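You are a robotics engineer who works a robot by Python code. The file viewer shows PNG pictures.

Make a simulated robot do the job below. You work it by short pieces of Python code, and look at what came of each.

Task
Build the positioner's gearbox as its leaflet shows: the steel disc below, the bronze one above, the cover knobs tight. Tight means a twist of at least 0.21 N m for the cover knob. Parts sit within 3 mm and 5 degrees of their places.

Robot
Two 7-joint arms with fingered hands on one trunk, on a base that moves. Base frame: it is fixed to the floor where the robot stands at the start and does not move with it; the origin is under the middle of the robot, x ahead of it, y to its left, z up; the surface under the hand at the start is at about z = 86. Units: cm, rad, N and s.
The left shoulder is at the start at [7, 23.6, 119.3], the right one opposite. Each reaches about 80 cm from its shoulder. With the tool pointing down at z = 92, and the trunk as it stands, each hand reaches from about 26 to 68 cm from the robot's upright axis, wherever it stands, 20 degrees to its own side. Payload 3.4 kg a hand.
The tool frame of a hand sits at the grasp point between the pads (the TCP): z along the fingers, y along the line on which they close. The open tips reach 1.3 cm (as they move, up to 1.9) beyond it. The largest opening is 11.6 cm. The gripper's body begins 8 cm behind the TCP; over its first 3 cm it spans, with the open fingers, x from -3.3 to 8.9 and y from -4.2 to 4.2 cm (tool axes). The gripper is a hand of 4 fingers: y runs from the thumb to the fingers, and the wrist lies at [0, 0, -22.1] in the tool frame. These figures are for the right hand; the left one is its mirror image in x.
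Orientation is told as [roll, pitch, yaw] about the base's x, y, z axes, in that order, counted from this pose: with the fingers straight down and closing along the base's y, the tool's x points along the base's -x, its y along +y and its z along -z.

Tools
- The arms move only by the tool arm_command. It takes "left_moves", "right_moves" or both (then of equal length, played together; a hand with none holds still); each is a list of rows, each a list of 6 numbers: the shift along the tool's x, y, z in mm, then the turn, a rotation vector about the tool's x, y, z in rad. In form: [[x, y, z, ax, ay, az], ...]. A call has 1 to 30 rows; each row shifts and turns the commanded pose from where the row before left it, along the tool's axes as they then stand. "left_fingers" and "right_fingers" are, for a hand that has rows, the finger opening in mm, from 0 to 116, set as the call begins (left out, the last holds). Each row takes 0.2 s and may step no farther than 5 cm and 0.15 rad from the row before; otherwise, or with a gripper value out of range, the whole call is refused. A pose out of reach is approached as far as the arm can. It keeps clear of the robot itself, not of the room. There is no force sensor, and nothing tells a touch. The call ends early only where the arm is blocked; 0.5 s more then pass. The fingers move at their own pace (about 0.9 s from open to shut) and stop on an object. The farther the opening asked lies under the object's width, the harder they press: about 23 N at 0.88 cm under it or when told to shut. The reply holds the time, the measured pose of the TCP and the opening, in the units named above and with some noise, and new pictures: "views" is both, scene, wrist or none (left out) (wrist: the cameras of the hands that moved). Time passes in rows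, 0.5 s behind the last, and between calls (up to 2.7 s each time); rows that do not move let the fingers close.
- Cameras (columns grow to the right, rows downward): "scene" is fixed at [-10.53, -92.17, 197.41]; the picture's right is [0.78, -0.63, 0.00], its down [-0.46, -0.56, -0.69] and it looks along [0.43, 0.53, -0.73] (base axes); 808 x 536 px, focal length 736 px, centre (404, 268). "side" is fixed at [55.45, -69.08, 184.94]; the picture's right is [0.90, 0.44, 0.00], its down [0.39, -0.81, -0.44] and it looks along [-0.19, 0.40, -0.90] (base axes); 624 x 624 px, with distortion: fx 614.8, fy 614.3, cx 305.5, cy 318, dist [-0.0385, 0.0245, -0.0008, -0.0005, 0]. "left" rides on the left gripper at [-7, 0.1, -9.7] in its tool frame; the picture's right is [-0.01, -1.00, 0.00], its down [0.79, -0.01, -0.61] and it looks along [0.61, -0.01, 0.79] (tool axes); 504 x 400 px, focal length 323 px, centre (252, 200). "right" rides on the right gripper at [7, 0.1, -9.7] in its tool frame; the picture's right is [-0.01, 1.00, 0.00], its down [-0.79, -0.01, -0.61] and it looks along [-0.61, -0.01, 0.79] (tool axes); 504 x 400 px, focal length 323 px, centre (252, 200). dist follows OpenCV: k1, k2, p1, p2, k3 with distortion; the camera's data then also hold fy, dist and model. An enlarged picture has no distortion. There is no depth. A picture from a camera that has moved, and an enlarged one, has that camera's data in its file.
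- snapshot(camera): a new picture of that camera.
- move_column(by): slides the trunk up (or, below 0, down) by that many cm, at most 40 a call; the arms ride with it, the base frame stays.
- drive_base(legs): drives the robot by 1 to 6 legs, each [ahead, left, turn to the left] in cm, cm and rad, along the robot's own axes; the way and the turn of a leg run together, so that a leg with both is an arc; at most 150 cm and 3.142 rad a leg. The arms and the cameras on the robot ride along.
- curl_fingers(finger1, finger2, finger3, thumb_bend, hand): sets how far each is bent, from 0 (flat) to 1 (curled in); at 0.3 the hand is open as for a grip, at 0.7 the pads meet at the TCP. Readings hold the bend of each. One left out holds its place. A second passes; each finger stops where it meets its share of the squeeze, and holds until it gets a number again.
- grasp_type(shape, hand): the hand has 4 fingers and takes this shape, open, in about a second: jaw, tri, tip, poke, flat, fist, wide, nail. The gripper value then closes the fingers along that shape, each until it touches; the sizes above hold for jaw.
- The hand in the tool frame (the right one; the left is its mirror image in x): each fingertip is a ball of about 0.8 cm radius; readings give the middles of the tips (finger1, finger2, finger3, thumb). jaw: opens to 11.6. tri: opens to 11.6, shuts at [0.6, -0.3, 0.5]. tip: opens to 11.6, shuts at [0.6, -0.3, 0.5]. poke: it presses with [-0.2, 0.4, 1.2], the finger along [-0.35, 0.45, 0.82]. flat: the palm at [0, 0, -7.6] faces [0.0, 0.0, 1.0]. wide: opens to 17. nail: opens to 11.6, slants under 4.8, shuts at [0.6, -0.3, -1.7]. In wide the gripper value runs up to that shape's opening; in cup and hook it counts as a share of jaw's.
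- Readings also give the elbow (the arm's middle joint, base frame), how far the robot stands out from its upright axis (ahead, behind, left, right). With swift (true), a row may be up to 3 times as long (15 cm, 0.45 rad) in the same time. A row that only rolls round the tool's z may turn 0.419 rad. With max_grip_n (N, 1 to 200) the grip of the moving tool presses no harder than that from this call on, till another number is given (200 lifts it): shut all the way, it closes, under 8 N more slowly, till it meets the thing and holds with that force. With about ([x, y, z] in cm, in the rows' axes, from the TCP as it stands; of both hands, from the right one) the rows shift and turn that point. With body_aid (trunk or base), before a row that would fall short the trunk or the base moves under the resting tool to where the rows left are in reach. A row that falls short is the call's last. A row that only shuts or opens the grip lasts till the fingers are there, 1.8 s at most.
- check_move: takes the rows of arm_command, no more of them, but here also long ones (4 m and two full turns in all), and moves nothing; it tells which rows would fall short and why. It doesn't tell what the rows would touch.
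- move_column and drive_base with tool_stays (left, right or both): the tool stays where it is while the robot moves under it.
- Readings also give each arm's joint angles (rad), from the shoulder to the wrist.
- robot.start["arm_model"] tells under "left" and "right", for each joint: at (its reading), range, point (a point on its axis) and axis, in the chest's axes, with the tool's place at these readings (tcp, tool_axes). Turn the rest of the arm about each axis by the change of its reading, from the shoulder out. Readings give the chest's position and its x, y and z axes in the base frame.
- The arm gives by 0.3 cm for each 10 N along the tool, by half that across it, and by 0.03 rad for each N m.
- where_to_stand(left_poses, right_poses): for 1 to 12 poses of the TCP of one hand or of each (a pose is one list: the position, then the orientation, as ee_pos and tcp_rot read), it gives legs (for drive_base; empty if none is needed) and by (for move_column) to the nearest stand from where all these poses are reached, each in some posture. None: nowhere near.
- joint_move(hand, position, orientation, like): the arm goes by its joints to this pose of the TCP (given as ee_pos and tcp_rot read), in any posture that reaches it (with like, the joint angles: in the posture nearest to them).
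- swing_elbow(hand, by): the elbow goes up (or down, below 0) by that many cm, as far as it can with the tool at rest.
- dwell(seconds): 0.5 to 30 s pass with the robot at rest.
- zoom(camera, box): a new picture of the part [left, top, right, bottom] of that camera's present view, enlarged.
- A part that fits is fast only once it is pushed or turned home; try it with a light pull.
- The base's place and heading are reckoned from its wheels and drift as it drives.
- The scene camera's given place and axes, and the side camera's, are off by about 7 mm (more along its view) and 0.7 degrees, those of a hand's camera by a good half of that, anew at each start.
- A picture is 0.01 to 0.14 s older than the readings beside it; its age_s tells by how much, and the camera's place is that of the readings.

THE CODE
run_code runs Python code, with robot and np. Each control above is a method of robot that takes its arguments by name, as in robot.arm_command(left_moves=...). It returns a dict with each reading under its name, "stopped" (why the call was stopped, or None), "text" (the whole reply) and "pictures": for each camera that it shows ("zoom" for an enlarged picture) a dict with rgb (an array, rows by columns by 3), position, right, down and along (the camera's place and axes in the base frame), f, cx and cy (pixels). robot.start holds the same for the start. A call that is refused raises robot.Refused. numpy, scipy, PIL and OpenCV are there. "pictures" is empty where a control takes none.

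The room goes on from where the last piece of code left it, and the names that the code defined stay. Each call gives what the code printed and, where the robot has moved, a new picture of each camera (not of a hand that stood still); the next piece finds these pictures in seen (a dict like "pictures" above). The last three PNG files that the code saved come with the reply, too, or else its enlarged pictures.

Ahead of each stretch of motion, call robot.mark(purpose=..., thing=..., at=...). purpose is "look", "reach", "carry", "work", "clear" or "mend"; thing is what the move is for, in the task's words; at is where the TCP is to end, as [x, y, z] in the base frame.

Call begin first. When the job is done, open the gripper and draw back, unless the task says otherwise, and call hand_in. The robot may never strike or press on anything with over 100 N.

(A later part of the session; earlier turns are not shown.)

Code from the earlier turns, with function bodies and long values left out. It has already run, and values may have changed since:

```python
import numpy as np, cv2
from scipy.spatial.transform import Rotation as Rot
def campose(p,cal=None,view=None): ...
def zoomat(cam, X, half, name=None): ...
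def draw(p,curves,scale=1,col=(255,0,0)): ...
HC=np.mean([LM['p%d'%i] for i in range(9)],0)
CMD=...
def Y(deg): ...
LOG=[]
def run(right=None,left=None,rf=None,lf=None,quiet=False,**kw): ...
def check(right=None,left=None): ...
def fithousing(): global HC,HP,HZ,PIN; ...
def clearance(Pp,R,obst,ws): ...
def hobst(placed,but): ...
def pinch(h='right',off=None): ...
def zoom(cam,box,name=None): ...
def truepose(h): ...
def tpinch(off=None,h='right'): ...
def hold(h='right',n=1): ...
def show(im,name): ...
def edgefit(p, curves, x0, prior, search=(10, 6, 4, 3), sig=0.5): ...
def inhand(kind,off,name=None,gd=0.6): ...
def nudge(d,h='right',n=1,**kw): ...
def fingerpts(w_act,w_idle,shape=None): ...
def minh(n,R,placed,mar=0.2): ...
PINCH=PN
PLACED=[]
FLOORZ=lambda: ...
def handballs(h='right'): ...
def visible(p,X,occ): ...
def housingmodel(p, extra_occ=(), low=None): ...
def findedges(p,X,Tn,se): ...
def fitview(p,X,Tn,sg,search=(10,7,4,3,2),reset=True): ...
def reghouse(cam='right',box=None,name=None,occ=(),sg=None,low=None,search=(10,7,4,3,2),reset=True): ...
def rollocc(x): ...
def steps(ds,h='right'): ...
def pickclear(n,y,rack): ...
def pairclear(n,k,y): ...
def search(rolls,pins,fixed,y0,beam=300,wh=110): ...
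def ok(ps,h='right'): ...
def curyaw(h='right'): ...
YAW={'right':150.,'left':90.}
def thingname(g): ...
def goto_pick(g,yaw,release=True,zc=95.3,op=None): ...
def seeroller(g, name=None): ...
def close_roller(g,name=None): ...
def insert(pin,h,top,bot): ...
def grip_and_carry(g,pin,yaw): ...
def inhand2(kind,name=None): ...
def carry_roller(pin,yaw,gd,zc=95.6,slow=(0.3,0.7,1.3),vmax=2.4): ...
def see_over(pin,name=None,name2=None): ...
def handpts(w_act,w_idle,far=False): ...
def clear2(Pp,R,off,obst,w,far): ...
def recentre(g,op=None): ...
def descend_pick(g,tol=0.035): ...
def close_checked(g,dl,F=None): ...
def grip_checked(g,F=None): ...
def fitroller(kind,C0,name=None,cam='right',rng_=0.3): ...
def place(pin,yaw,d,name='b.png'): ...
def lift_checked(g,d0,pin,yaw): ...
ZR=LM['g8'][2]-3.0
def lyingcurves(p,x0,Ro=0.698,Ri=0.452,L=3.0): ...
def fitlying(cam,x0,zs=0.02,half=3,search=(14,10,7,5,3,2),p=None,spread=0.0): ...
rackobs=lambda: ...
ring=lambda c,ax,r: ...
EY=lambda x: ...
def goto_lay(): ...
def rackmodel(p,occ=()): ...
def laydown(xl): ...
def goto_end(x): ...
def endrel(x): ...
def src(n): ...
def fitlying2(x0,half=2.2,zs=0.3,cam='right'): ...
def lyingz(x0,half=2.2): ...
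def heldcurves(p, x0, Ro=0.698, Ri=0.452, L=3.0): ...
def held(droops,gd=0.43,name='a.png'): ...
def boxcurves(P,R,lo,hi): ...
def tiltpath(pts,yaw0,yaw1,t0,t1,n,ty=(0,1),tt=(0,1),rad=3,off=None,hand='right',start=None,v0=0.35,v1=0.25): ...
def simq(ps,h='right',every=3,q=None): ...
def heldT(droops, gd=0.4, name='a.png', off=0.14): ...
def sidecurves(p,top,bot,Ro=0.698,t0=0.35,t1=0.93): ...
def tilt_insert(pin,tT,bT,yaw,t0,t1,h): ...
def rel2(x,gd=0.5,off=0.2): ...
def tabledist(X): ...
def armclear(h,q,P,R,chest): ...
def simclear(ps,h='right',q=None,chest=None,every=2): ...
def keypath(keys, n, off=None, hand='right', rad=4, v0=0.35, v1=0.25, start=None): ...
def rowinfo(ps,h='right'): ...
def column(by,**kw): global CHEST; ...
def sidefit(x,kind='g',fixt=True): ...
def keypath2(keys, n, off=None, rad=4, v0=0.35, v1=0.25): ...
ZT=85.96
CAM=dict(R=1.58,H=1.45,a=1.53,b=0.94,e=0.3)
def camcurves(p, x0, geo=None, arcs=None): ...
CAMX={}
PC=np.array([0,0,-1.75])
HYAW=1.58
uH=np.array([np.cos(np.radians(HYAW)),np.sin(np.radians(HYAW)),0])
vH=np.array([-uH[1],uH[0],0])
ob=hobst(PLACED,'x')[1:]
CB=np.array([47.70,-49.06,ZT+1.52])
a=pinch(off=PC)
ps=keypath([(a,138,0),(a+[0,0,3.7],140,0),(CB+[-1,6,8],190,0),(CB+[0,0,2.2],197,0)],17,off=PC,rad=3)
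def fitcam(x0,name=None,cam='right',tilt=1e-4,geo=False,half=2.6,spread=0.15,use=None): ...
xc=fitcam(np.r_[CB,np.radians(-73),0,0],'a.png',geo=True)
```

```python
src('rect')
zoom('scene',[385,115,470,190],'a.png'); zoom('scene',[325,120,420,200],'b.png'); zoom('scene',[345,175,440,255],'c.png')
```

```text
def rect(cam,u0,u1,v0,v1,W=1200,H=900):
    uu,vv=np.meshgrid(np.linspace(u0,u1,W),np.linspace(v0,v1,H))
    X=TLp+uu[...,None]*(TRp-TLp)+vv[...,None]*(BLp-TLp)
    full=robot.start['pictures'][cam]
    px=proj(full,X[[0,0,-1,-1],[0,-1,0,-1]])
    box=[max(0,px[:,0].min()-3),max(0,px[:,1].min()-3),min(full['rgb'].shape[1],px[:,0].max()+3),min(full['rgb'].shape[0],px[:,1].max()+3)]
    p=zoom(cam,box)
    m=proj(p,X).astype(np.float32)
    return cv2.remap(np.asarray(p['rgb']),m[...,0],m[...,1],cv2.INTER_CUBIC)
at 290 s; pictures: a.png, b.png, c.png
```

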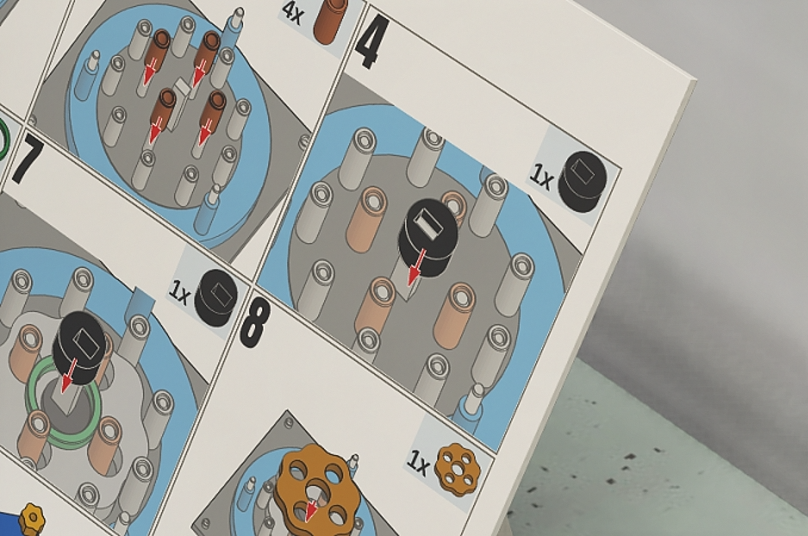

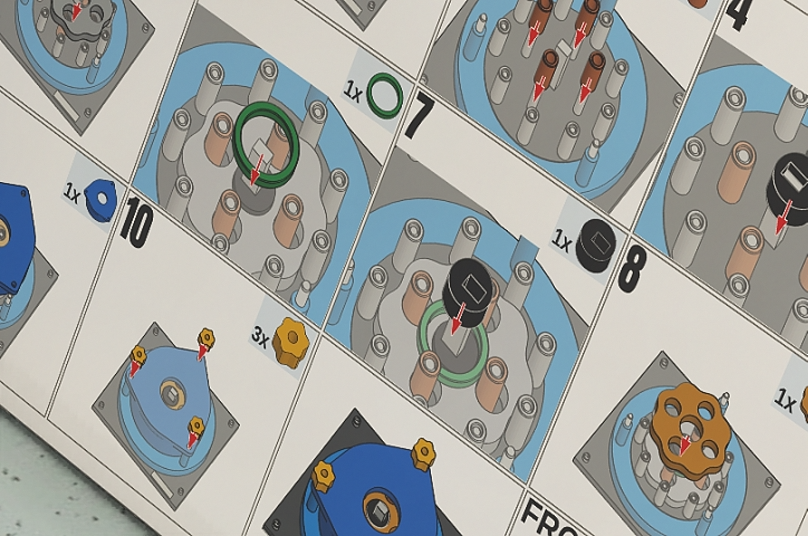

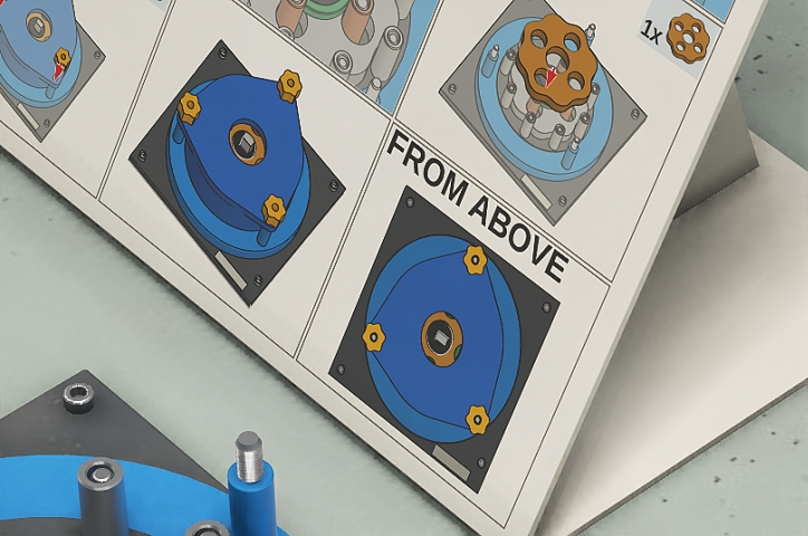

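```python
CAM.update(H=1.45,a=1.56,b=0.945,e=0.295)
def intool(X,off=None):
    P,R=truepose('right'); return R.T@(np.array(X)-P)-(PC if off is None else off)
def toolshift(d): return CMD['right'][1]@np.array(d,float)
aim=np.array([-0.06,0,-0.36]); dd=toolshift(intool(xc[:3])-aim)
run(steps([dd*[1,1,0.25],dd*[1,1,0.55],dd*[1,1,0.82],dd]))
xc=fitcam(xc,'a.png',use=lambda c:[c[0],c[2][5:15]]+c[3:])
```

```text
right t 290.9 pos [ 47.7  -49.14  85.48] rpy [-0.004, 0.0, -2.849] err [0.14 0.   0.3 ] [ 0.004  0.001 -0.004] w 2.58 stop None
   tips [[1.91, 2.15, -1.79], [-1.96, 2.1, -1.83], [-1.93, -2.05, -1.78], [1.88, -2.06, -1.85]] q [1.028, 1.009, -1.566, 0.977, -1.553, 1.031, -1.901] chest [0.34, -0.12, 132.1]
right cam [ 47.771 -49.139  87.595] head -72.9 tilt [-0.  0.] [] in tool [ 0.067  0.011 -0.365] fit 0.26 0.86
at 291 s; pictures: scene, right, side, a.png
```

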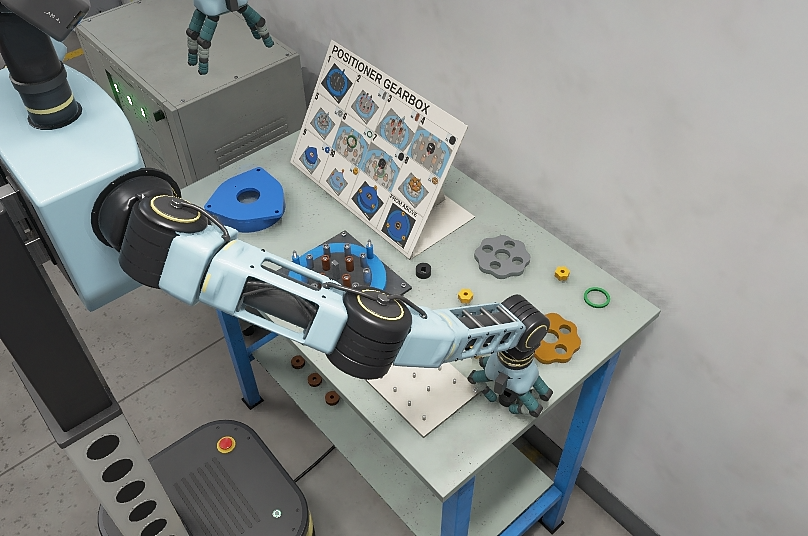

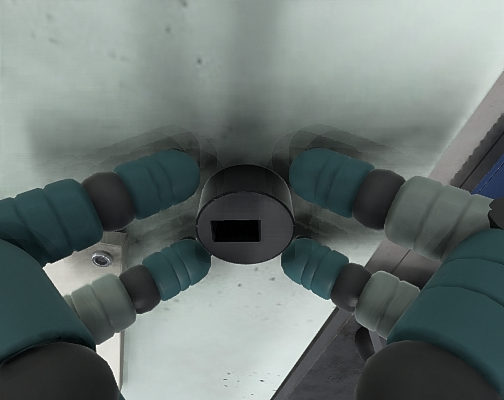

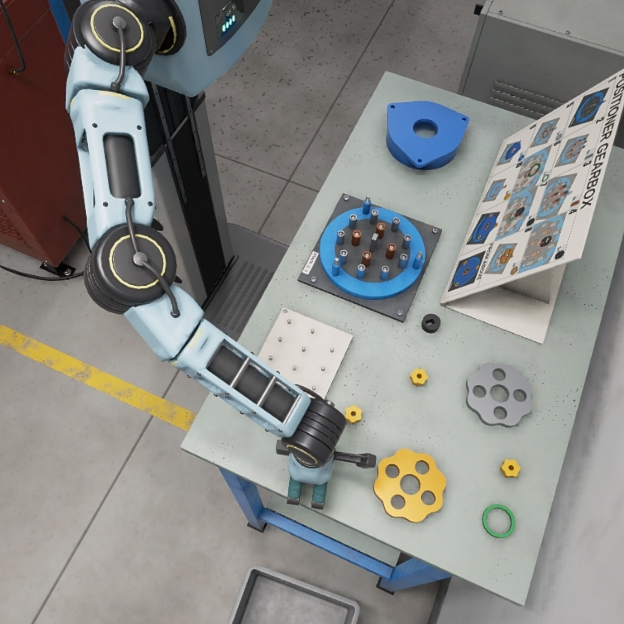

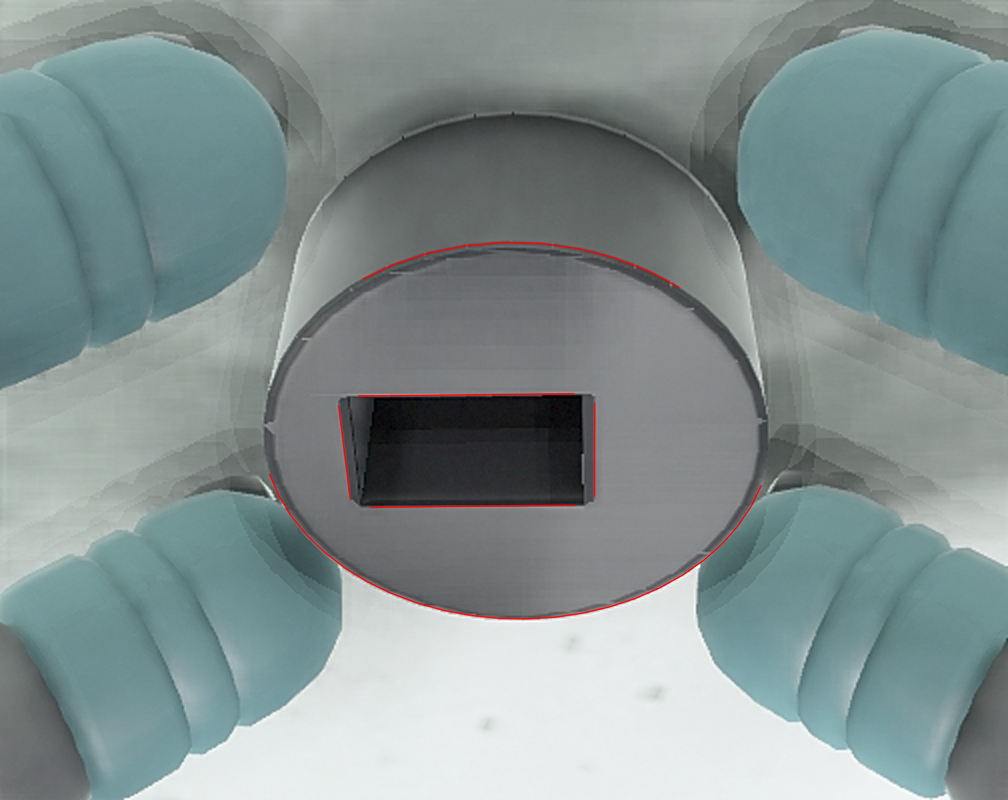

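```python
run(hold(),rf=0,max_grip_n=6)
xc=fitcam(xc,'a.png',use=lambda c:[c[0],c[2][5:15],c[1][8:16]]+c[3:],tilt=0.05)
```

```text
right t 292.3 pos [ 47.72 -49.14  85.43] rpy [-0.003, -0.003, -2.848] err [0.16 0.   0.25] [ 0.002  0.004 -0.003] w 0.83 stop None
   tips [[1.83, 1.18, -1.81], [-1.91, 1.23, -1.76], [-1.91, -1.17, -1.78], [1.87, -1.08, -1.79]] q [1.026, 1.007, -1.566, 0.976, -1.553, 1.03, -1.901] chest [0.36, -0.14, 132.09]
right cam [ 47.79  -49.147  87.601] head -75.1 tilt [ 0.007 -0.005] [] in tool [ 0.06   0.02  -0.421] fit 0.2 0.81
at 292 s; pictures: scene, right, side, a.png
```

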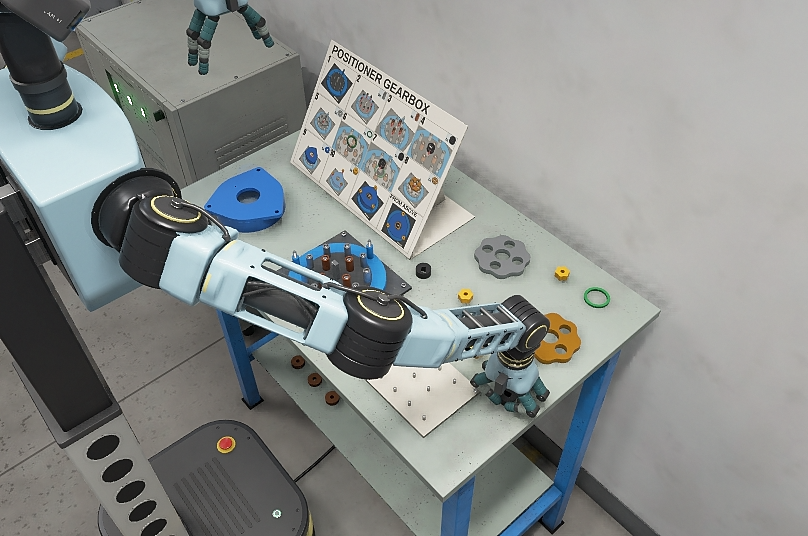

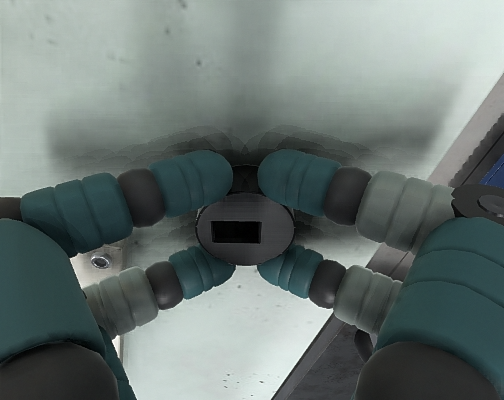

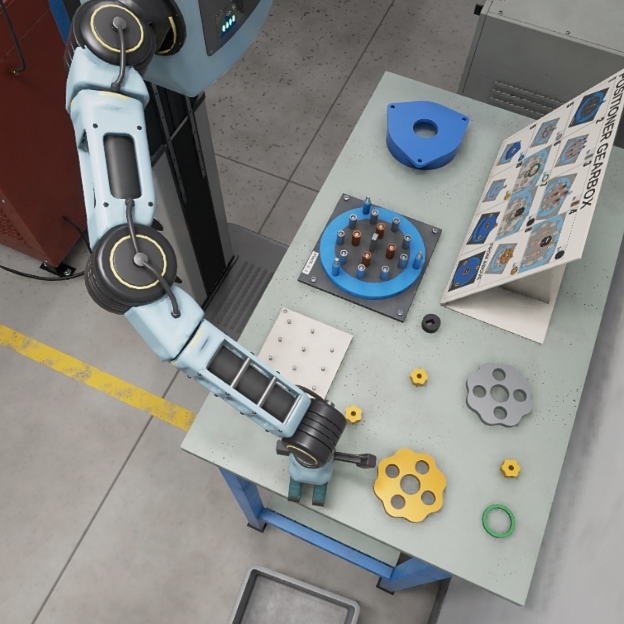

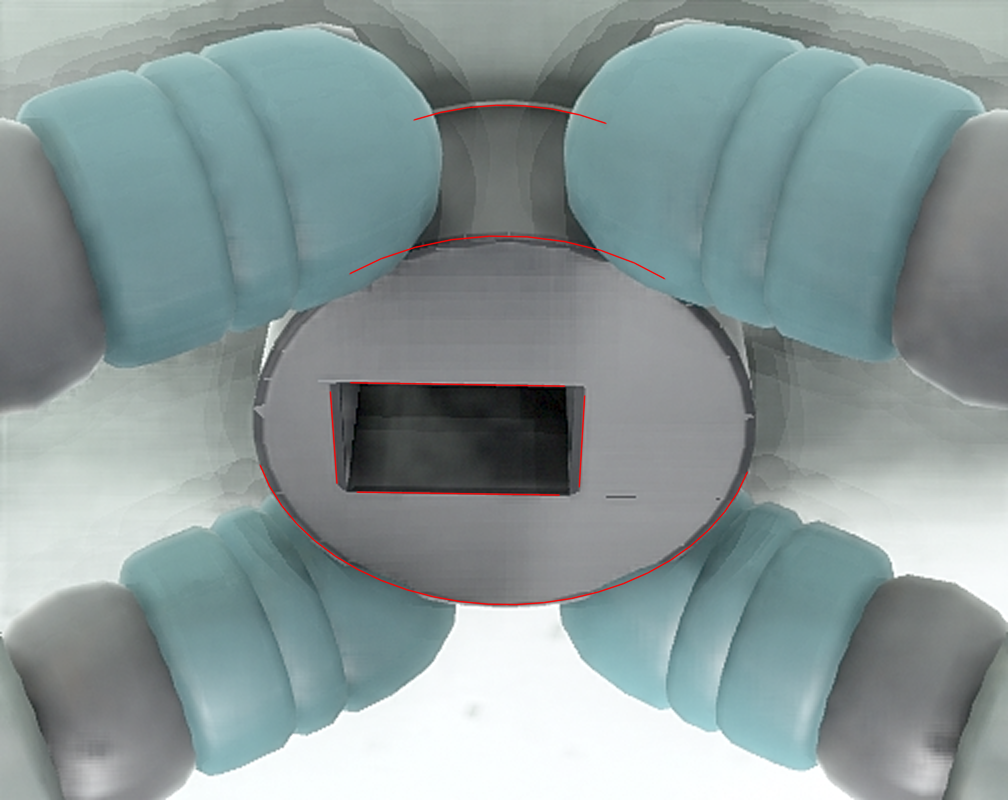

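```python
robot.mark(purpose='carry',thing='first cam',at=[HC[0],HC[1]-0.3,HZ-2.0])
run(steps([[0,0,0.2],[0,0,0.5],[0,0,0.9]]))
useheld=lambda c:[c[0],c[2][8:12],c[1][10:14]]+c[3:]
xc=fitcam(xc+[0,0,0.8,0,0,0],'a.png',use=useheld,tilt=0.05)
def shaftcurves(x):
    u=np.array([np.cos(x[3]),np.sin(x[3]),0]); v=np.array([-u[1],u[0],0]); t=np.linspace(-.4,.4,8)[:,None]; S=x[:3]; a,b=x[4],x[5]
    return [S+u*b/2+v*a*t,S-u*b/2+v*a*t,S+v*a/2+u*b*t,S-v*a/2+u*b*t]
for cam in('side','scene'):
    p=zoomat(cam,np.r_[HC[:2],92],2); x,e,inl=edgefit(p,shaftcurves,np.r_[HC[:2],92.5,np.radians(HYAW),1.31,0.78],np.array([.3,.3,.001,.2,.2,.2]),search=(6,4,2,2)); print(cam,x.round(3),np.degrees(x[3]).round(1),round(e,2),round(inl,2))
    if cam=='side': show(draw(p,shaftcurves(x),2)[400:850,400:850].repeat(2,0).repeat(2,1),'b.png')
```

```text
right t 293.6 pos [ 47.74 -49.18  86.24] rpy [-0.003, -0.002, -2.85] err [ 0.18 -0.04  0.16] [ 0.002  0.003 -0.005] w 0.83 stop None
   tips [[1.83, 1.18, -1.81], [-1.91, 1.23, -1.76], [-1.91, -1.17, -1.78], [1.87, -1.08, -1.79]] q [1.079, 1.031, -1.625, 1.012, -1.531, 1.031, -1.885] chest [0.35, -0.11, 131.97]
right cam [ 47.81  -49.181  88.412] head -75.0 tilt [ 0.002 -0.002] [] in tool [ 0.064  0.016 -0.422] fit 0.21 0.75
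side [40.69  -8.368 92.5    0.041  1.343  0.744] 2.4 0.11 0.94
scene [40.664 -8.369 92.5    0.04   1.367  0.827] 2.3 0.22 0.88
at 294 s; pictures: scene, right, side, a.png, b.png
```

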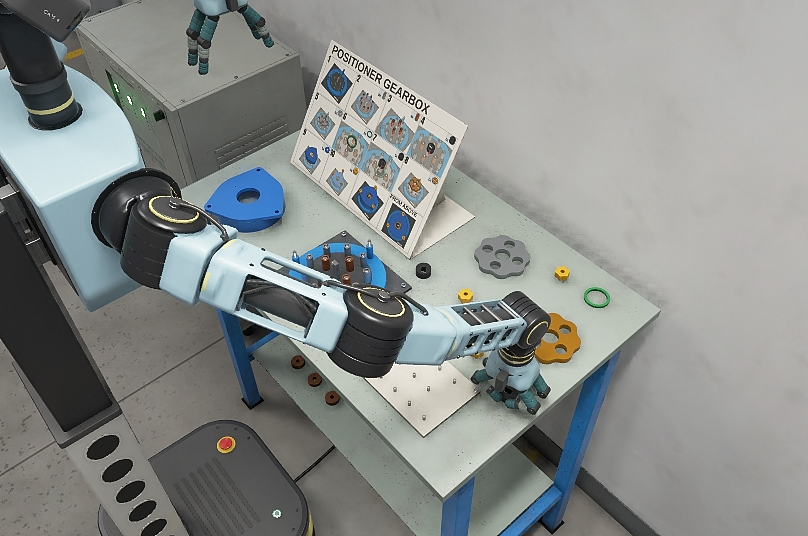

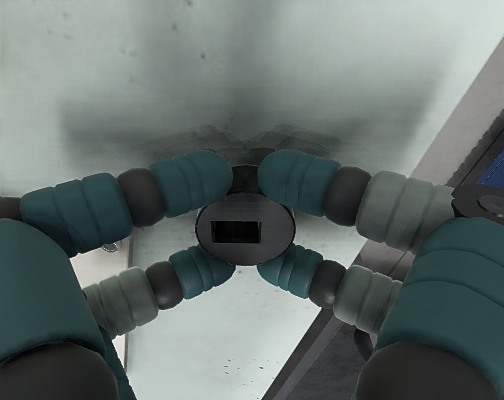

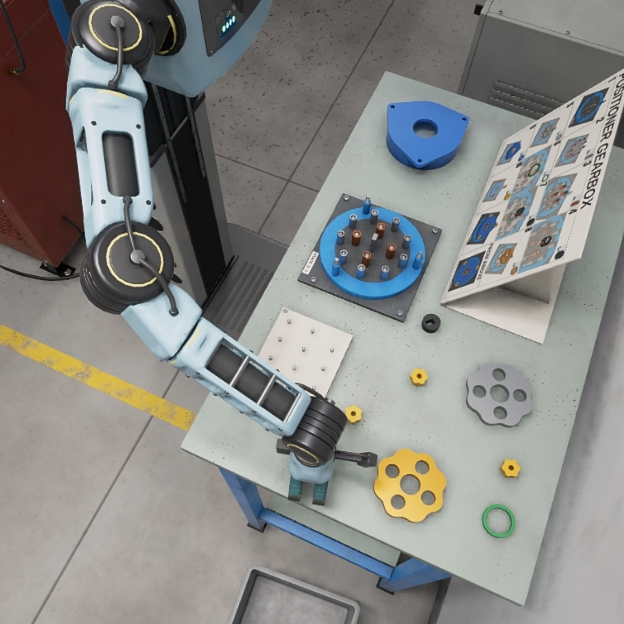

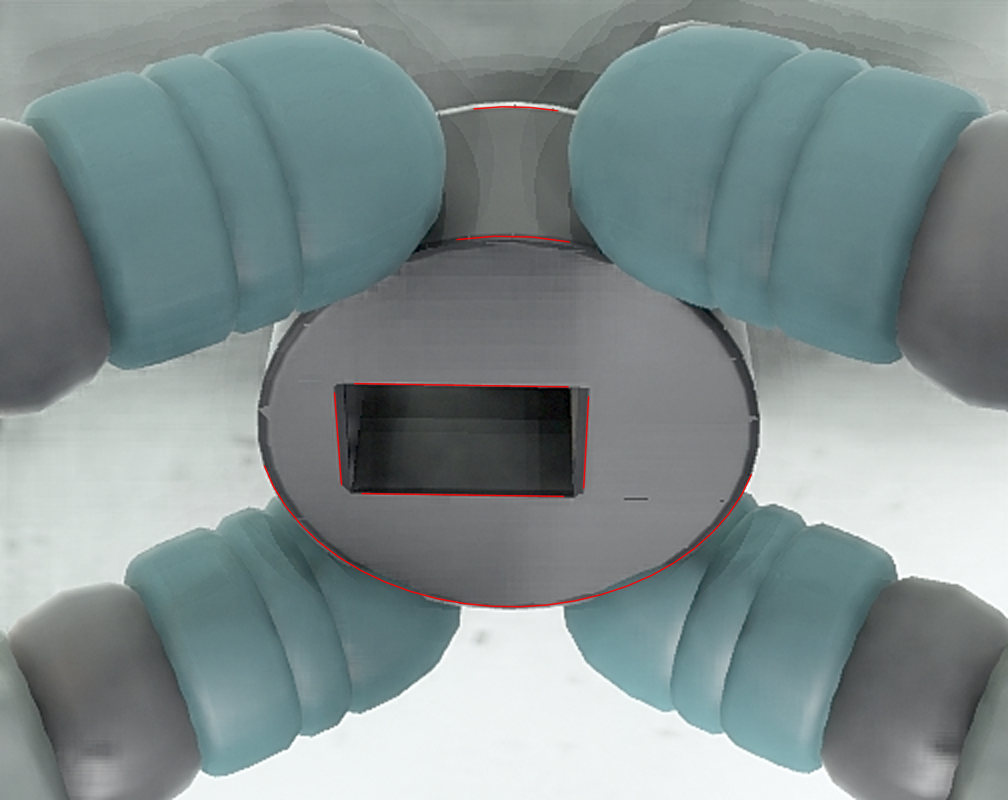

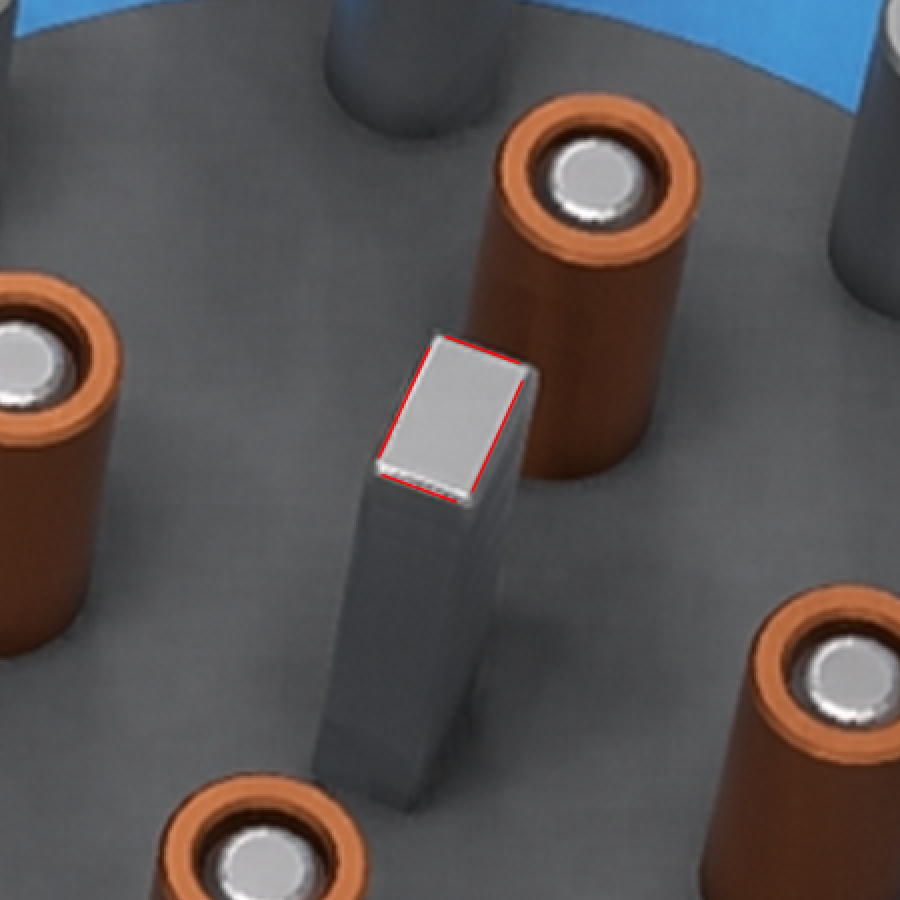

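```python
ZS=92.5; SHY=2.0
def housingmodel(p,extra_occ=(),low=None):
    o,_=campose(p); pts=[];tan=[];own=[]; cyls=[]; zf=FLOORZ(); low=zf if low is None else low
    def addring(c,r,a0,a1,n,who):
        th=np.linspace(a0,a1,n,endpoint=False); pts.append(np.array(c)+r*np.stack([np.cos(th),np.sin(th),0*th],1)); tan.append(np.stack([-np.sin(th),np.cos(th),0*th],1)); own.extend([who]*n)
    addring([*HC[:2],zf],6.985,0,2*np.pi,160,'fl')
    for n,c in PIN.items():
        h=(o-c)*[1,1,0]; dist=np.linalg.norm(h); h/=dist; s=np.cross([0,0,1],h)
        if n[0]=='s': r,z0,z1=0.7,zf+0.3,HZ-0.2; cyls+=[(n,c,0.75,HZ),(n,c,0.45,c[2])]; addring(c,0.295,0,2*np.pi,14,n)
        else:
            r=0.698 if n[0]=='p' else 0.798; z0,z1=low+0.3,HZ-0.3; cyls.append((n,c,r+.05,HZ))
            addring(c,0.2 if n[0]=='p' else 0.3,0,2*np.pi,10,n); addring(np.r_[c[:2],HZ-0.02],r-0.246,0,2*np.pi,14,n)
        if dist<r*1.5: continue
        be=np.arccos(r/dist); k=7 if n[0]=='s' else 4
        for sg in(1,-1):
            z=np.linspace(z0,z1,k); pts.append(np.r_[c[:2],0]+r*(np.cos(be)*h+sg*np.sin(be)*s)+np.outer(z,[0,0,1])); tan.append(np.tile([0,0,1.],(k,1))); own.extend([n]*k)
    cyls.append(('sh',HC,0.85,HZ+1.45))
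    X=np.vstack(pts);Tn=np.vstack(tan);own=np.array(own); ok=visible(p,X,handballs('right')+handballs('left')+list(extra_occ))
    for n,c,r,zt in cyls:
        D=o-X; t=np.clip(((c[:2]-X[:,:2])*D[:,:2]).sum(1)/(D[:,:2]**2).sum(1),0,np.clip((zt-X[:,2])/D[:,2],0,1))
        ok&=~((np.linalg.norm(X[:,:2]+D[:,:2]*t[:,None]-c[:2],axis=1)<r)&(own!=n)&(X[:,2]<zt-0.05))
    return X[ok],Tn[ok],own[ok]
def camrel(xc):
    P,R=truepose('right'); u=np.array([np.cos(xc[3]),np.sin(xc[3]),0]); M=Rot.from_rotvec([xc[4],xc[5],0]).as_matrix()
    return R.T@(xc[:3]-P),R.T@M@u,R.T@M[:,2]
def camnow(rel):
    P,R=truepose('right'); u=R@rel[1]; n=R@rel[2]; return np.r_[P+R@rel[0],np.arctan2(u[1],u[0]),-n[1],n[0]]
def slotT(rel): return rel[0]-CAM['e']*rel[1]-CAM['H']*rel[2]
def camover(rel,head,names=('a.png','b.png'),low=None):
    x=fitcam(camnow(rel),names[0],use=useheld,tilt=0.05,spread=0.08); rel=camrel(x)
    reghouse('right',[20,0,480,365],names[1],[(x[:3]-[0,0,0.7],1.9)],low=low)
    P,R=truepose('right'); S=P+R@slotT(rel); x=camnow(rel); e=np.r_[HC[:2],ZS]-S; da=(head-np.degrees(x[3])+180)%360-180
    print('shaft - slot mouth',e.round(3),'turn',round(da,1),'tilt',x[4:].round(3)); return rel,e,da
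rel=camrel(xc); yaw=197+(-90+SHY)-np.degrees(xc[3]); off=slotT(rel); a=pinch(off=off); b=np.r_[HC[:2],ZS+0.7]
ps=keypath([(a,197,0),(a+[-1,3,6],195,0),(b+[0.7,-4,2.5],yaw,0),(b+[0,0,1.5],yaw,0),(b,yaw,0)],20,off=off,rad=2.5); rowinfo(ps); ok(ps)
run(ps); YAW['right']=yaw
rel,e,da=camover(rel,-90+SHY)
```

```text
max step 28.0 max turn 0.016 n 20
right t 298.9 pos [40.87 -8.44 92.75] rpy [0.002, 0.0, -3.075] err [0.24 0.15 0.27] [-0.002 -0.    -0.004] w 0.01 stop None
   tips [[1.87, 0.56, -1.78], [-1.91, 0.6, -1.84], [-1.88, -0.56, -1.69], [1.89, -0.54, -1.81]] q [1.18, 0.571, -1.665, 1.794, -1.97, 1.354, -0.354] chest [0.37, 0.16, 132.1]
right cam [40.901 -8.305 94.931] head -89.6 tilt [-0.15  -0.023] [] in tool [ 0.04  -0.131 -0.432] fit 0.33 0.52
housing reg right [ 0.118 -0.14   0.151 -0.004 -0.    -0.002] n 190 med 0.48 inl 0.66
shaft - slot mouth [-0.241  0.033 -0.774] turn 1.6 tilt [-0.149 -0.019]
at 299 s; pictures: scene, right, side, a.png, b.png
```

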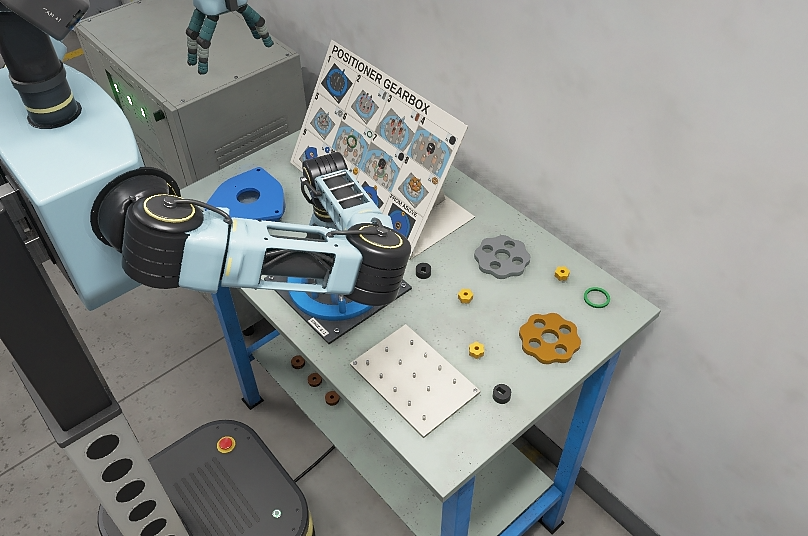

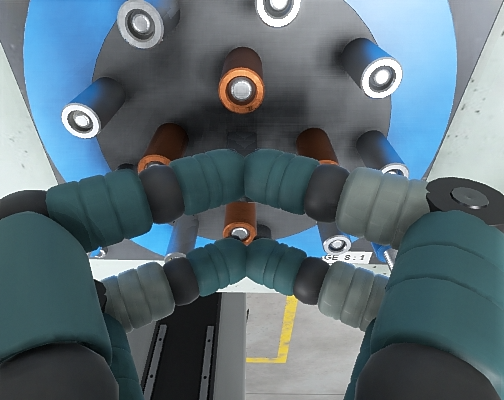

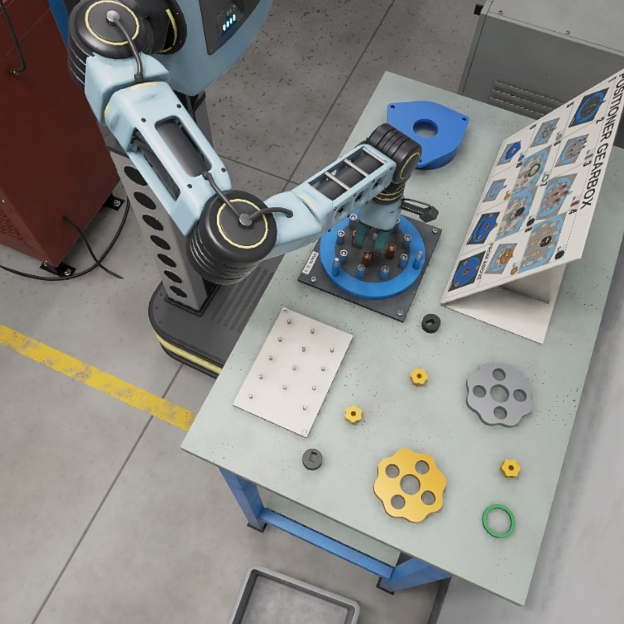

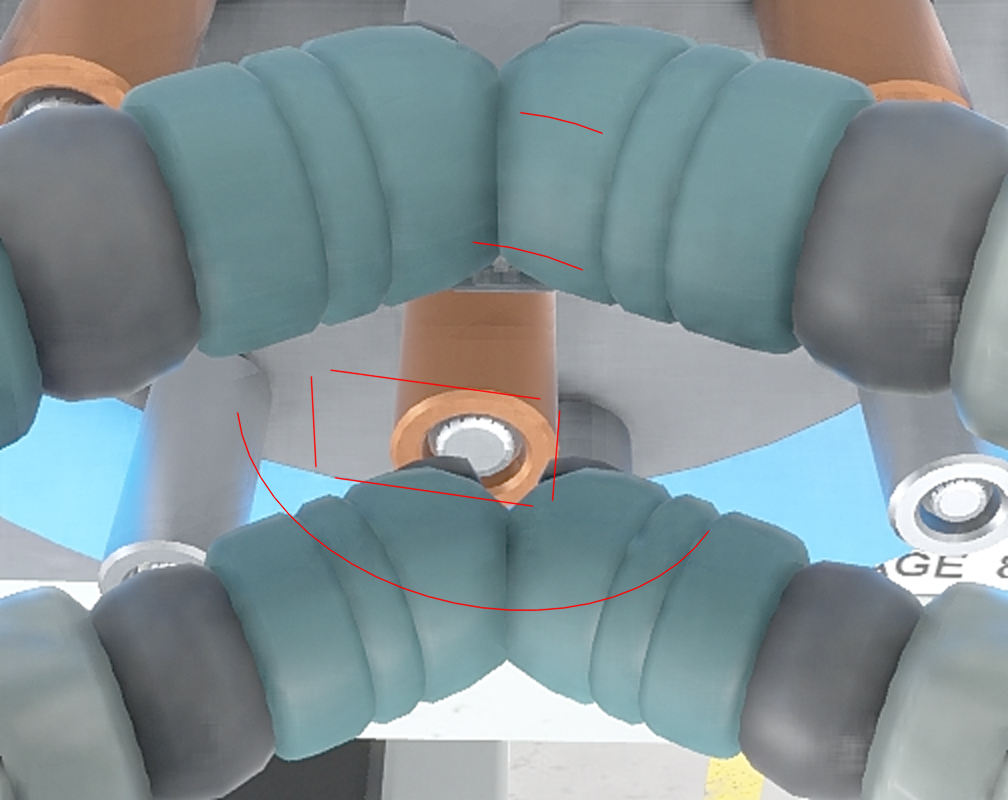

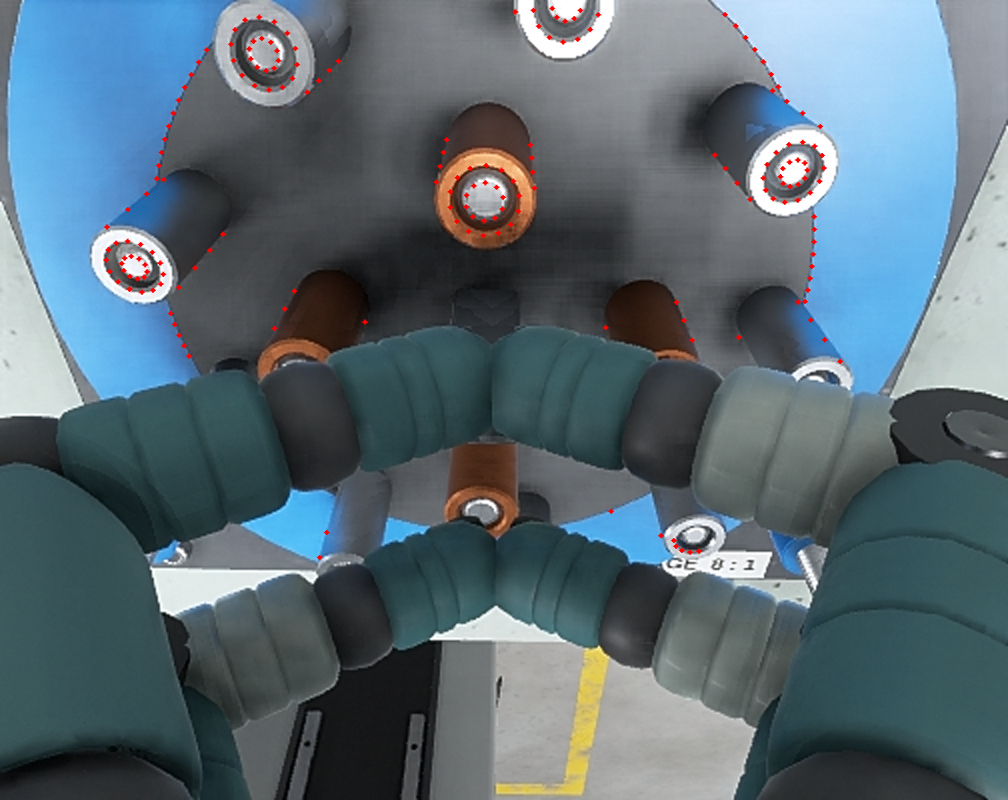

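```python
for cam in('side','scene'):
    x0=np.r_[47.4,-47.6,ZT+1.45,np.radians(-75),0,0]; p=zoomat(cam,x0[:3],2.5); best=None
    for dx in(-.3,0,.3):
        for dy in(-.3,0,.3):
            for da in(-.15,0,.15):
                x1=x0+[dx,dy,0,da,0,0]; r=edgefit(p,camcurves(p,x1),x1,np.array([.5,.5,.001,.3,1e-4,1e-4]),search=(10,6,3,2))
                if best is None or r[2]-.2*r[1]>best[2]-.2*best[1]: best=r
    x,e,inl=best; print(cam,x[:3].round(2),round(np.degrees(x[3]),1),round(e,2),round(inl,2)); CAMX['B',cam]=x
    if cam=='side': show(draw(p,camcurves(p,x)(x),1),'a.png')
last=None
for L in LOG:
    if 'right_bend' in L and (L['right_bend']!=last):
        last=L['right_bend']; print(L['clock'],L['right_shape'],L['right_grip_width'],L['right_bend'],[round(t[1],2) for t in L['right_fingertips']],[round(t[2],2) for t in L['right_fingertips']])
```

```text
side [ 47.37 -47.98  87.41] -82.9 0.45 0.76
scene [ 47.38 -47.98  87.41] -82.2 0.51 0.73
3.5 tip 11.58 [0.3, 0.3, 0.3, 0.3] [6.6, 6.57, -6.62, -6.58] [0.47, 0.52, 0.54, 0.51]
6.9 tip 2.32 [0.62, 0.62, 0.62, 0.62] [1.95, 2.0, -2.01, -2.06] [0.51, 0.56, 0.51, 0.49]
8.5 tip 2.16 [0.62, 0.62, 0.62, 0.63] [1.93, 1.91, -1.88, -1.91] [0.43, 0.52, 0.56, 0.47]
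11.1 tip 1.03 [0.67, 0.71, 0.71, 0.66] [1.29, 0.68, -0.69, -1.22] [0.37, 0.28, 0.24, 0.42]
14.3 tip 1.1 [0.67, 0.67, 0.67, 0.66] [1.28, 1.29, -1.35, -1.36] [0.53, 0.39, 0.49, 0.41]
15.2 nail 11.45 [0.31, 0.31, 0.32, 0.3] [6.32, 6.42, -6.42, -6.51] [0.52, 0.51, 0.46, 0.54]
17.4 nail 2.16 [0.68, 0.67, 0.68, 0.48] [1.9, 1.9, -1.85, -1.85] [-1.69, -1.74, -1.8, -1.71]
19.0 nail 2.2 [0.68, 0.67, 0.67, 0.48] [1.9, 1.9, -1.85, -1.85] [-1.69, -1.74, -1.8, -1.71]
20.8 nail 0.72 [0.72, 0.76, 0.76, 0.48] [1.32, 0.68, -0.64, -1.28] [-1.69, -1.76, -1.76, -1.79]
29.7 nail 2.1 [0.67, 0.68, 0.68, 0.48] [1.97, 1.73, -1.8, -1.87] [-1.66, -1.83, -1.78, -1.65]
34.8 nail 0.61 [0.72, 0.75, 0.76, 0.48] [1.29, 0.71, -0.69, -1.28] [-1.72, -1.83, -1.8, -1.8]
38.1 nail 0.03 [0.76, 0.76, 0.76, 0.54] [0.71, 0.52, -0.52, -0.56] [-1.8, -1.71, -1.74, -1.73]
41.2 nail 2.06 [0.68, 0.68, 0.68, 0.48] [1.84, 1.95, -1.88, -1.71] [-1.66, -1.69, -1.68, -1.75]
43.5 nail 0.7 [0.72, 0.75, 0.75, 0.48] [1.38, 0.83, -0.84, -1.3] [-1.66, -1.84, -1.84, -1.72]
53.4 nail 2.1 [0.67, 0.69, 0.68, 0.48] [1.86, 1.8, -1.77, -1.87] [-1.75, -1.77, -1.8, -1.74]
57.2 nail 2.12 [0.67, 0.68, 0.68, 0.48] [1.86, 1.8, -1.77, -1.87] [-1.75, -1.77, -1.8, -1.74]
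60.5 nail 0.65 [0.71, 0.76, 0.76, 0.48] [1.4, 0.73, -0.72, -1.31] [-1.74, -1.79, -1.72, -1.75]
61.5 nail 0.66 [0.72, 0.76, 0.76, 0.48] [1.4, 0.73, -0.75, -1.31] [-1.74, -1.79, -1.82, -1.75]
71.2 nail 2.1 [0.67, 0.69, 0.68, 0.48] [1.82, 1.84, -1.77, -1.96] [-1.66, -1.78, -1.83, -1.75]
75.1 nail 2.13 [0.68, 0.68, 0.68, 0.48] [1.82, 1.84, -1.77, -1.96] [-1.66, -1.78, -1.83, -1.75]
77.4 nail 0.74 [0.71, 0.75, 0.76, 0.48] [1.51, 0.84, -0.76, -1.45] [-1.79, -1.81, -1.76, -1.71]
78.4 nail 0.75 [0.72, 0.75, 0.76, 0.48] [1.51, 0.84, -0.76, -1.35] [-1.79, -1.81, -1.76, -1.8]
86.6 nail 2.13 [0.68, 0.68, 0.68, 0.48] [1.82, 1.81, -1.85, -1.91] [-1.66, -1.63, -1.74, -1.81]
94.2 nail 0.73 [0.72, 0.75, 0.75, 0.48] [1.4, 0.77, -0.88, -1.42] [-1.71, -1.89, -1.83, -1.67]
95.5 nail 1.94 [0.68, 0.69, 0.69, 0.48] [1.76, 1.75, -1.8, -1.78] [-1.7, -1.73, -1.72, -1.78]
96.9 nail 0.71 [0.71, 0.75, 0.76, 0.48] [1.5, 0.73, -0.77, -1.49] [-1.67, -1.7, -1.69, -1.65]
107.3 nail 2.18 [0.67, 0.68, 0.68, 0.48] [1.9, 1.85, -1.79, -1.93] [-1.8, -1.72, -1.81, -1.68]
113.6 nail 0.77 [0.71, 0.76, 0.75, 0.48] [1.37, 0.67, -0.74, -1.38] [-1.7, -1.7, -1.62, -1.78]
123.5 nail 2.16 [0.67, 0.69, 0.69, 0.48] [1.92, 1.73, -1.81, -1.95] [-1.82, -1.84, -1.8, -1.72]
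127.6 nail 2.15 [0.67, 0.68, 0.68, 0.48] [1.92, 1.73, -1.81, -1.95] [-1.82, -1.84, -1.8, -1.72]
130.0 nail 0.73 [0.71, 0.76, 0.75, 0.48] [1.49, 0.7, -0.82, -1.24] [-1.73, -1.69, -1.77, -1.66]
139.0 nail 2.11 [0.68, 0.68, 0.68, 0.48] [1.9, 1.79, -1.82, -1.87] [-1.76, -1.8, -1.83, -1.72]
144.4 nail 3.47 [0.61, 0.62, 0.61, 0.48] [2.57, 2.45, -2.51, -2.47] [-1.64, -1.71, -1.66, -1.69]
146.3 nail 3.41 [0.62, 0.62, 0.61, 0.48] [2.57, 2.45, -2.51, -2.47] [-1.64, -1.71, -1.66, -1.69]
147.1 nail 2.38 [0.64, 0.7, 0.71, 0.48] [2.35, 1.65, -1.43, -2.15] [-1.65, -1.71, -1.59, -1.69]
148.4 nail 1.71 [0.65, 0.76, 0.76, 0.48] [2.19, 0.67, -0.64, -2.1] [-1.77, -1.88, -1.78, -1.66]
153.6 nail 4.03 [0.61, 0.61, 0.62, 0.48] [2.56, 2.48, -2.48, -2.82] [-1.63, -1.7, -1.71, -1.55]
157.4 nail 3.61 [0.61, 0.61, 0.61, 0.48] [2.56, 2.48, -2.48, -2.5] [-1.63, -1.7, -1.71, -1.73]
158.7 nail 2.13 [0.69, 0.68, 0.69, 0.48] [1.82, 1.79, -1.79, -1.78] [-1.77, -1.85, -1.72, -1.81]
159.2 nail 2.09 [0.68, 0.68, 0.68, 0.48] [1.87, 1.96, -1.8, -1.78] [-1.67, -1.65, -1.69, -1.81]
162.5 nail 0.75 [0.72, 0.75, 0.75, 0.48] [1.39, 0.76, -0.63, -1.42] [-1.71, -1.82, -1.8, -1.64]
174.4 nail 2.36 [0.67, 0.68, 0.67, 0.48] [1.97, 1.89, -1.88, -2.0] [-1.79, -1.78, -1.8, -1.72]
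176.1 nail 2.39 [0.67, 0.67, 0.67, 0.48] [1.97, 1.89, -1.88, -2.0] [-1.79, -1.78, -1.8, -1.72]
182.6 nail 2.31 [0.68, 0.67, 0.67, 0.48] [1.93, 1.89, -2.03, -1.91] [-1.78, -1.78, -1.8, -1.81]
183.4 nail 0.79 [0.72, 0.73, 0.73, 0.48] [1.3, 1.08, -1.12, -1.25] [-1.73, -1.73, -1.81, -1.67]
184.2 nail 0.7 [0.72, 0.76, 0.76, 0.48] [1.38, 0.69, -0.73, -1.19] [-1.8, -1.77, -1.81, -1.78]
187.1 nail 0.46 [0.73, 0.76, 0.76, 0.48] [1.23, 0.69, -0.73, -1.02] [-1.85, -1.77, -1.81, -1.77]
189.1 nail 0.0 [0.75, 0.76, 0.76, 0.55] [0.66, 0.6, -0.54, -0.69] [-1.67, -1.6, -1.64, -1.79]
193.8 nail 2.07 [0.68, 0.68, 0.68, 0.48] [1.85, 1.87, -1.81, -1.78] [-1.73, -1.72, -1.75, -1.71]
203.3 nail 0.7 [0.71, 0.75, 0.76, 0.48] [1.43, 0.74, -0.69, -1.3] [-1.7, -1.69, -1.82, -1.78]
217.0 nail 0.67 [0.72, 0.75, 0.76, 0.48] [1.43, 0.87, -0.69, -1.25] [-1.7, -1.8, -1.82, -1.78]
219.7 nail 2.31 [0.66, 0.68, 0.67, 0.48] [1.99, 1.9, -1.92, -2.0] [-1.76, -1.78, -1.89, -1.71]
226.1 nail 0.75 [0.71, 0.76, 0.75, 0.48] [1.41, 0.75, -0.85, -1.4] [-1.67, -1.7, -1.77, -1.7]
235.0 nail 2.37 [0.66, 0.68, 0.67, 0.48] [2.01, 1.86, -1.88, -2.01] [-1.72, -1.64, -1.63, -1.68]
238.4 nail 2.33 [0.67, 0.67, 0.67, 0.48] [2.01, 1.86, -2.01, -2.01] [-1.72, -1.64, -1.71, -1.68]
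241.4 nail 0.83 [0.71, 0.76, 0.75, 0.48] [1.47, 0.69, -0.76, -1.51] [-1.63, -1.64, -1.69, -1.7]
250.0 nail 2.36 [0.66, 0.67, 0.68, 0.48] [1.99, 1.82, -1.85, -1.91] [-1.74, -1.74, -1.84, -1.73]
253.0 nail 2.33 [0.67, 0.67, 0.67, 0.48] [1.99, 1.82, -1.85, -1.91] [-1.74, -1.74, -1.84, -1.73]
256.8 nail 0.8 [0.71, 0.75, 0.76, 0.48] [1.44, 0.7, -0.68, -1.42] [-1.7, -1.75, -1.79, -1.68]
265.2 nail 2.33 [0.66, 0.68, 0.68, 0.48] [1.98, 1.92, -1.93, -2.0] [-1.8, -1.74, -1.76, -1.7]
267.8 nail 2.29 [0.67, 0.67, 0.67, 0.48] [1.96, 1.92, -1.93, -2.0] [-1.67, -1.74, -1.76, -1.7]
270.2 nail 0.98 [0.71, 0.76, 0.75, 0.48] [1.53, 0.74, -0.69, -1.47] [-1.75, -1.81, -1.76, -1.86]
271.4 nail 0.94 [0.71, 0.76, 0.76, 0.48] [1.49, 0.74, -0.69, -1.57] [-1.79, -1.81, -1.76, -1.75]
275.5 nail 2.2 [0.68, 0.68, 0.68, 0.48] [1.86, 1.87, -1.78, -1.88] [-1.65, -1.74, -1.74, -1.86]
277.3 nail 0.89 [0.71, 0.75, 0.75, 0.48] [1.52, 0.79, -0.74, -1.46] [-1.74, -1.81, -1.77, -1.71]
285.0 nail 2.58 [0.65, 0.66, 0.66, 0.48] [2.15, 1.95, -1.99, -2.06] [-1.79, -1.83, -1.76, -1.85]
292.3 nail 0.83 [0.73, 0.73, 0.73, 0.48] [1.18, 1.23, -1.17, -1.08] [-1.81, -1.76, -1.78, -1.79]
298.9 nail 0.01 [0.76, 0.76, 0.76, 0.55] [0.56, 0.6, -0.56, -0.54] [-1.78, -1.84, -1.69, -1.81]
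at 299 s; pictures: a.png
```

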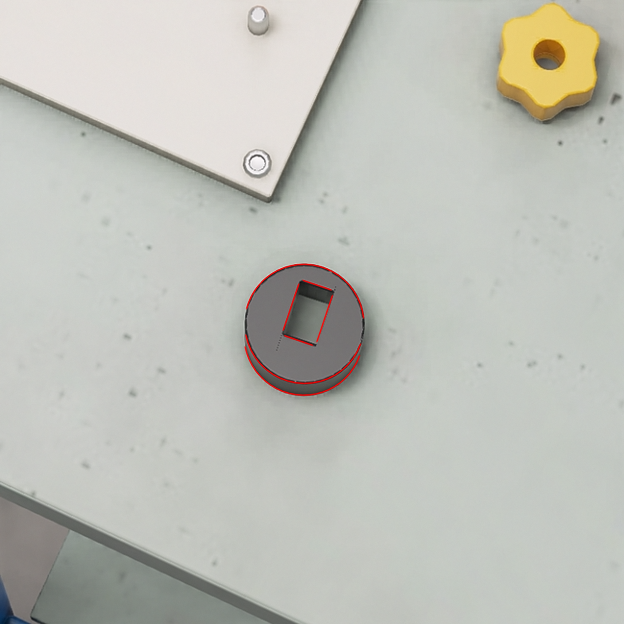

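```python
CB=np.array([47.38,-47.98,ZT+1.47]); hdB=-82.5
RC=np.array([(30.97,-25.66),(44.35,-25.21),(44.96,-45.14),(31.53,-45.54)])
def polydist(W,poly,zt):
    d=np.array([cv2.pointPolygonTest(poly.astype(np.float32),(float(w[0]),float(w[1])),True) for w in W]); return np.hypot(np.maximum(0,-d),np.maximum(0,W[:,2]-zt))
for yaw in list(range(85,125,10))+list(range(180,240,5)):
    R=Y(yaw); pts,rad=fingerpts(2.4,2.4); W=CB-[0,0,0.42]+(pts-PC)@R.T; c1=(polydist(W,RC,ZR)-rad).min()
    R2=Y(yaw+(-88-hdB)); print(yaw,round(c1,2),[round(float(clearance(np.r_[HC[:2],HZ+h]-0.3*vH+R2@(PINCH-PC),R2,ob,[(0.5,0.5),(2.1,2.1)])),2) for h in(1.2,0.8,0.4,0,-0.3)])
```

```text
85 0.06 [0.3, -0.1, -0.24, -0.41, -0.55]
95 0.37 [0.34, 0.05, 0.02, -0.09, -0.09]
105 0.74 [0.3, -0.07, -0.15, -0.28, -0.34]
115 1.17 [0.3, -0.1, -0.33, -0.56, -0.66]
180 -0.02 [0.4, 0.16, -0.02, -0.14, -0.14]
185 -0.07 [0.43, 0.22, 0.1, 0.0, 0.0]
190 -0.06 [0.43, 0.2, 0.08, -0.02, -0.02]
195 0.05 [0.4, 0.15, -0.04, -0.16, -0.16]
200 0.16 [0.38, 0.12, -0.13, -0.26, -0.37]
205 0.28 [0.31, -0.03, -0.19, -0.4, -0.6]
210 0.44 [0.3, -0.1, -0.28, -0.56, -0.74]
215 0.59 [0.3, -0.1, -0.37, -0.65, -0.83]
220 0.79 [0.3, -0.1, -0.4, -0.8, -0.83]
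225 0.8 [0.3, -0.1, -0.4, -0.8, -0.83]
230 0.58 [0.3, -0.1, -0.4, -0.8, -0.83]
235 0.39 [0.3, -0.1, -0.4, -0.8, -0.83]
at 299 s; pictures: none, as the robot has not moved
```

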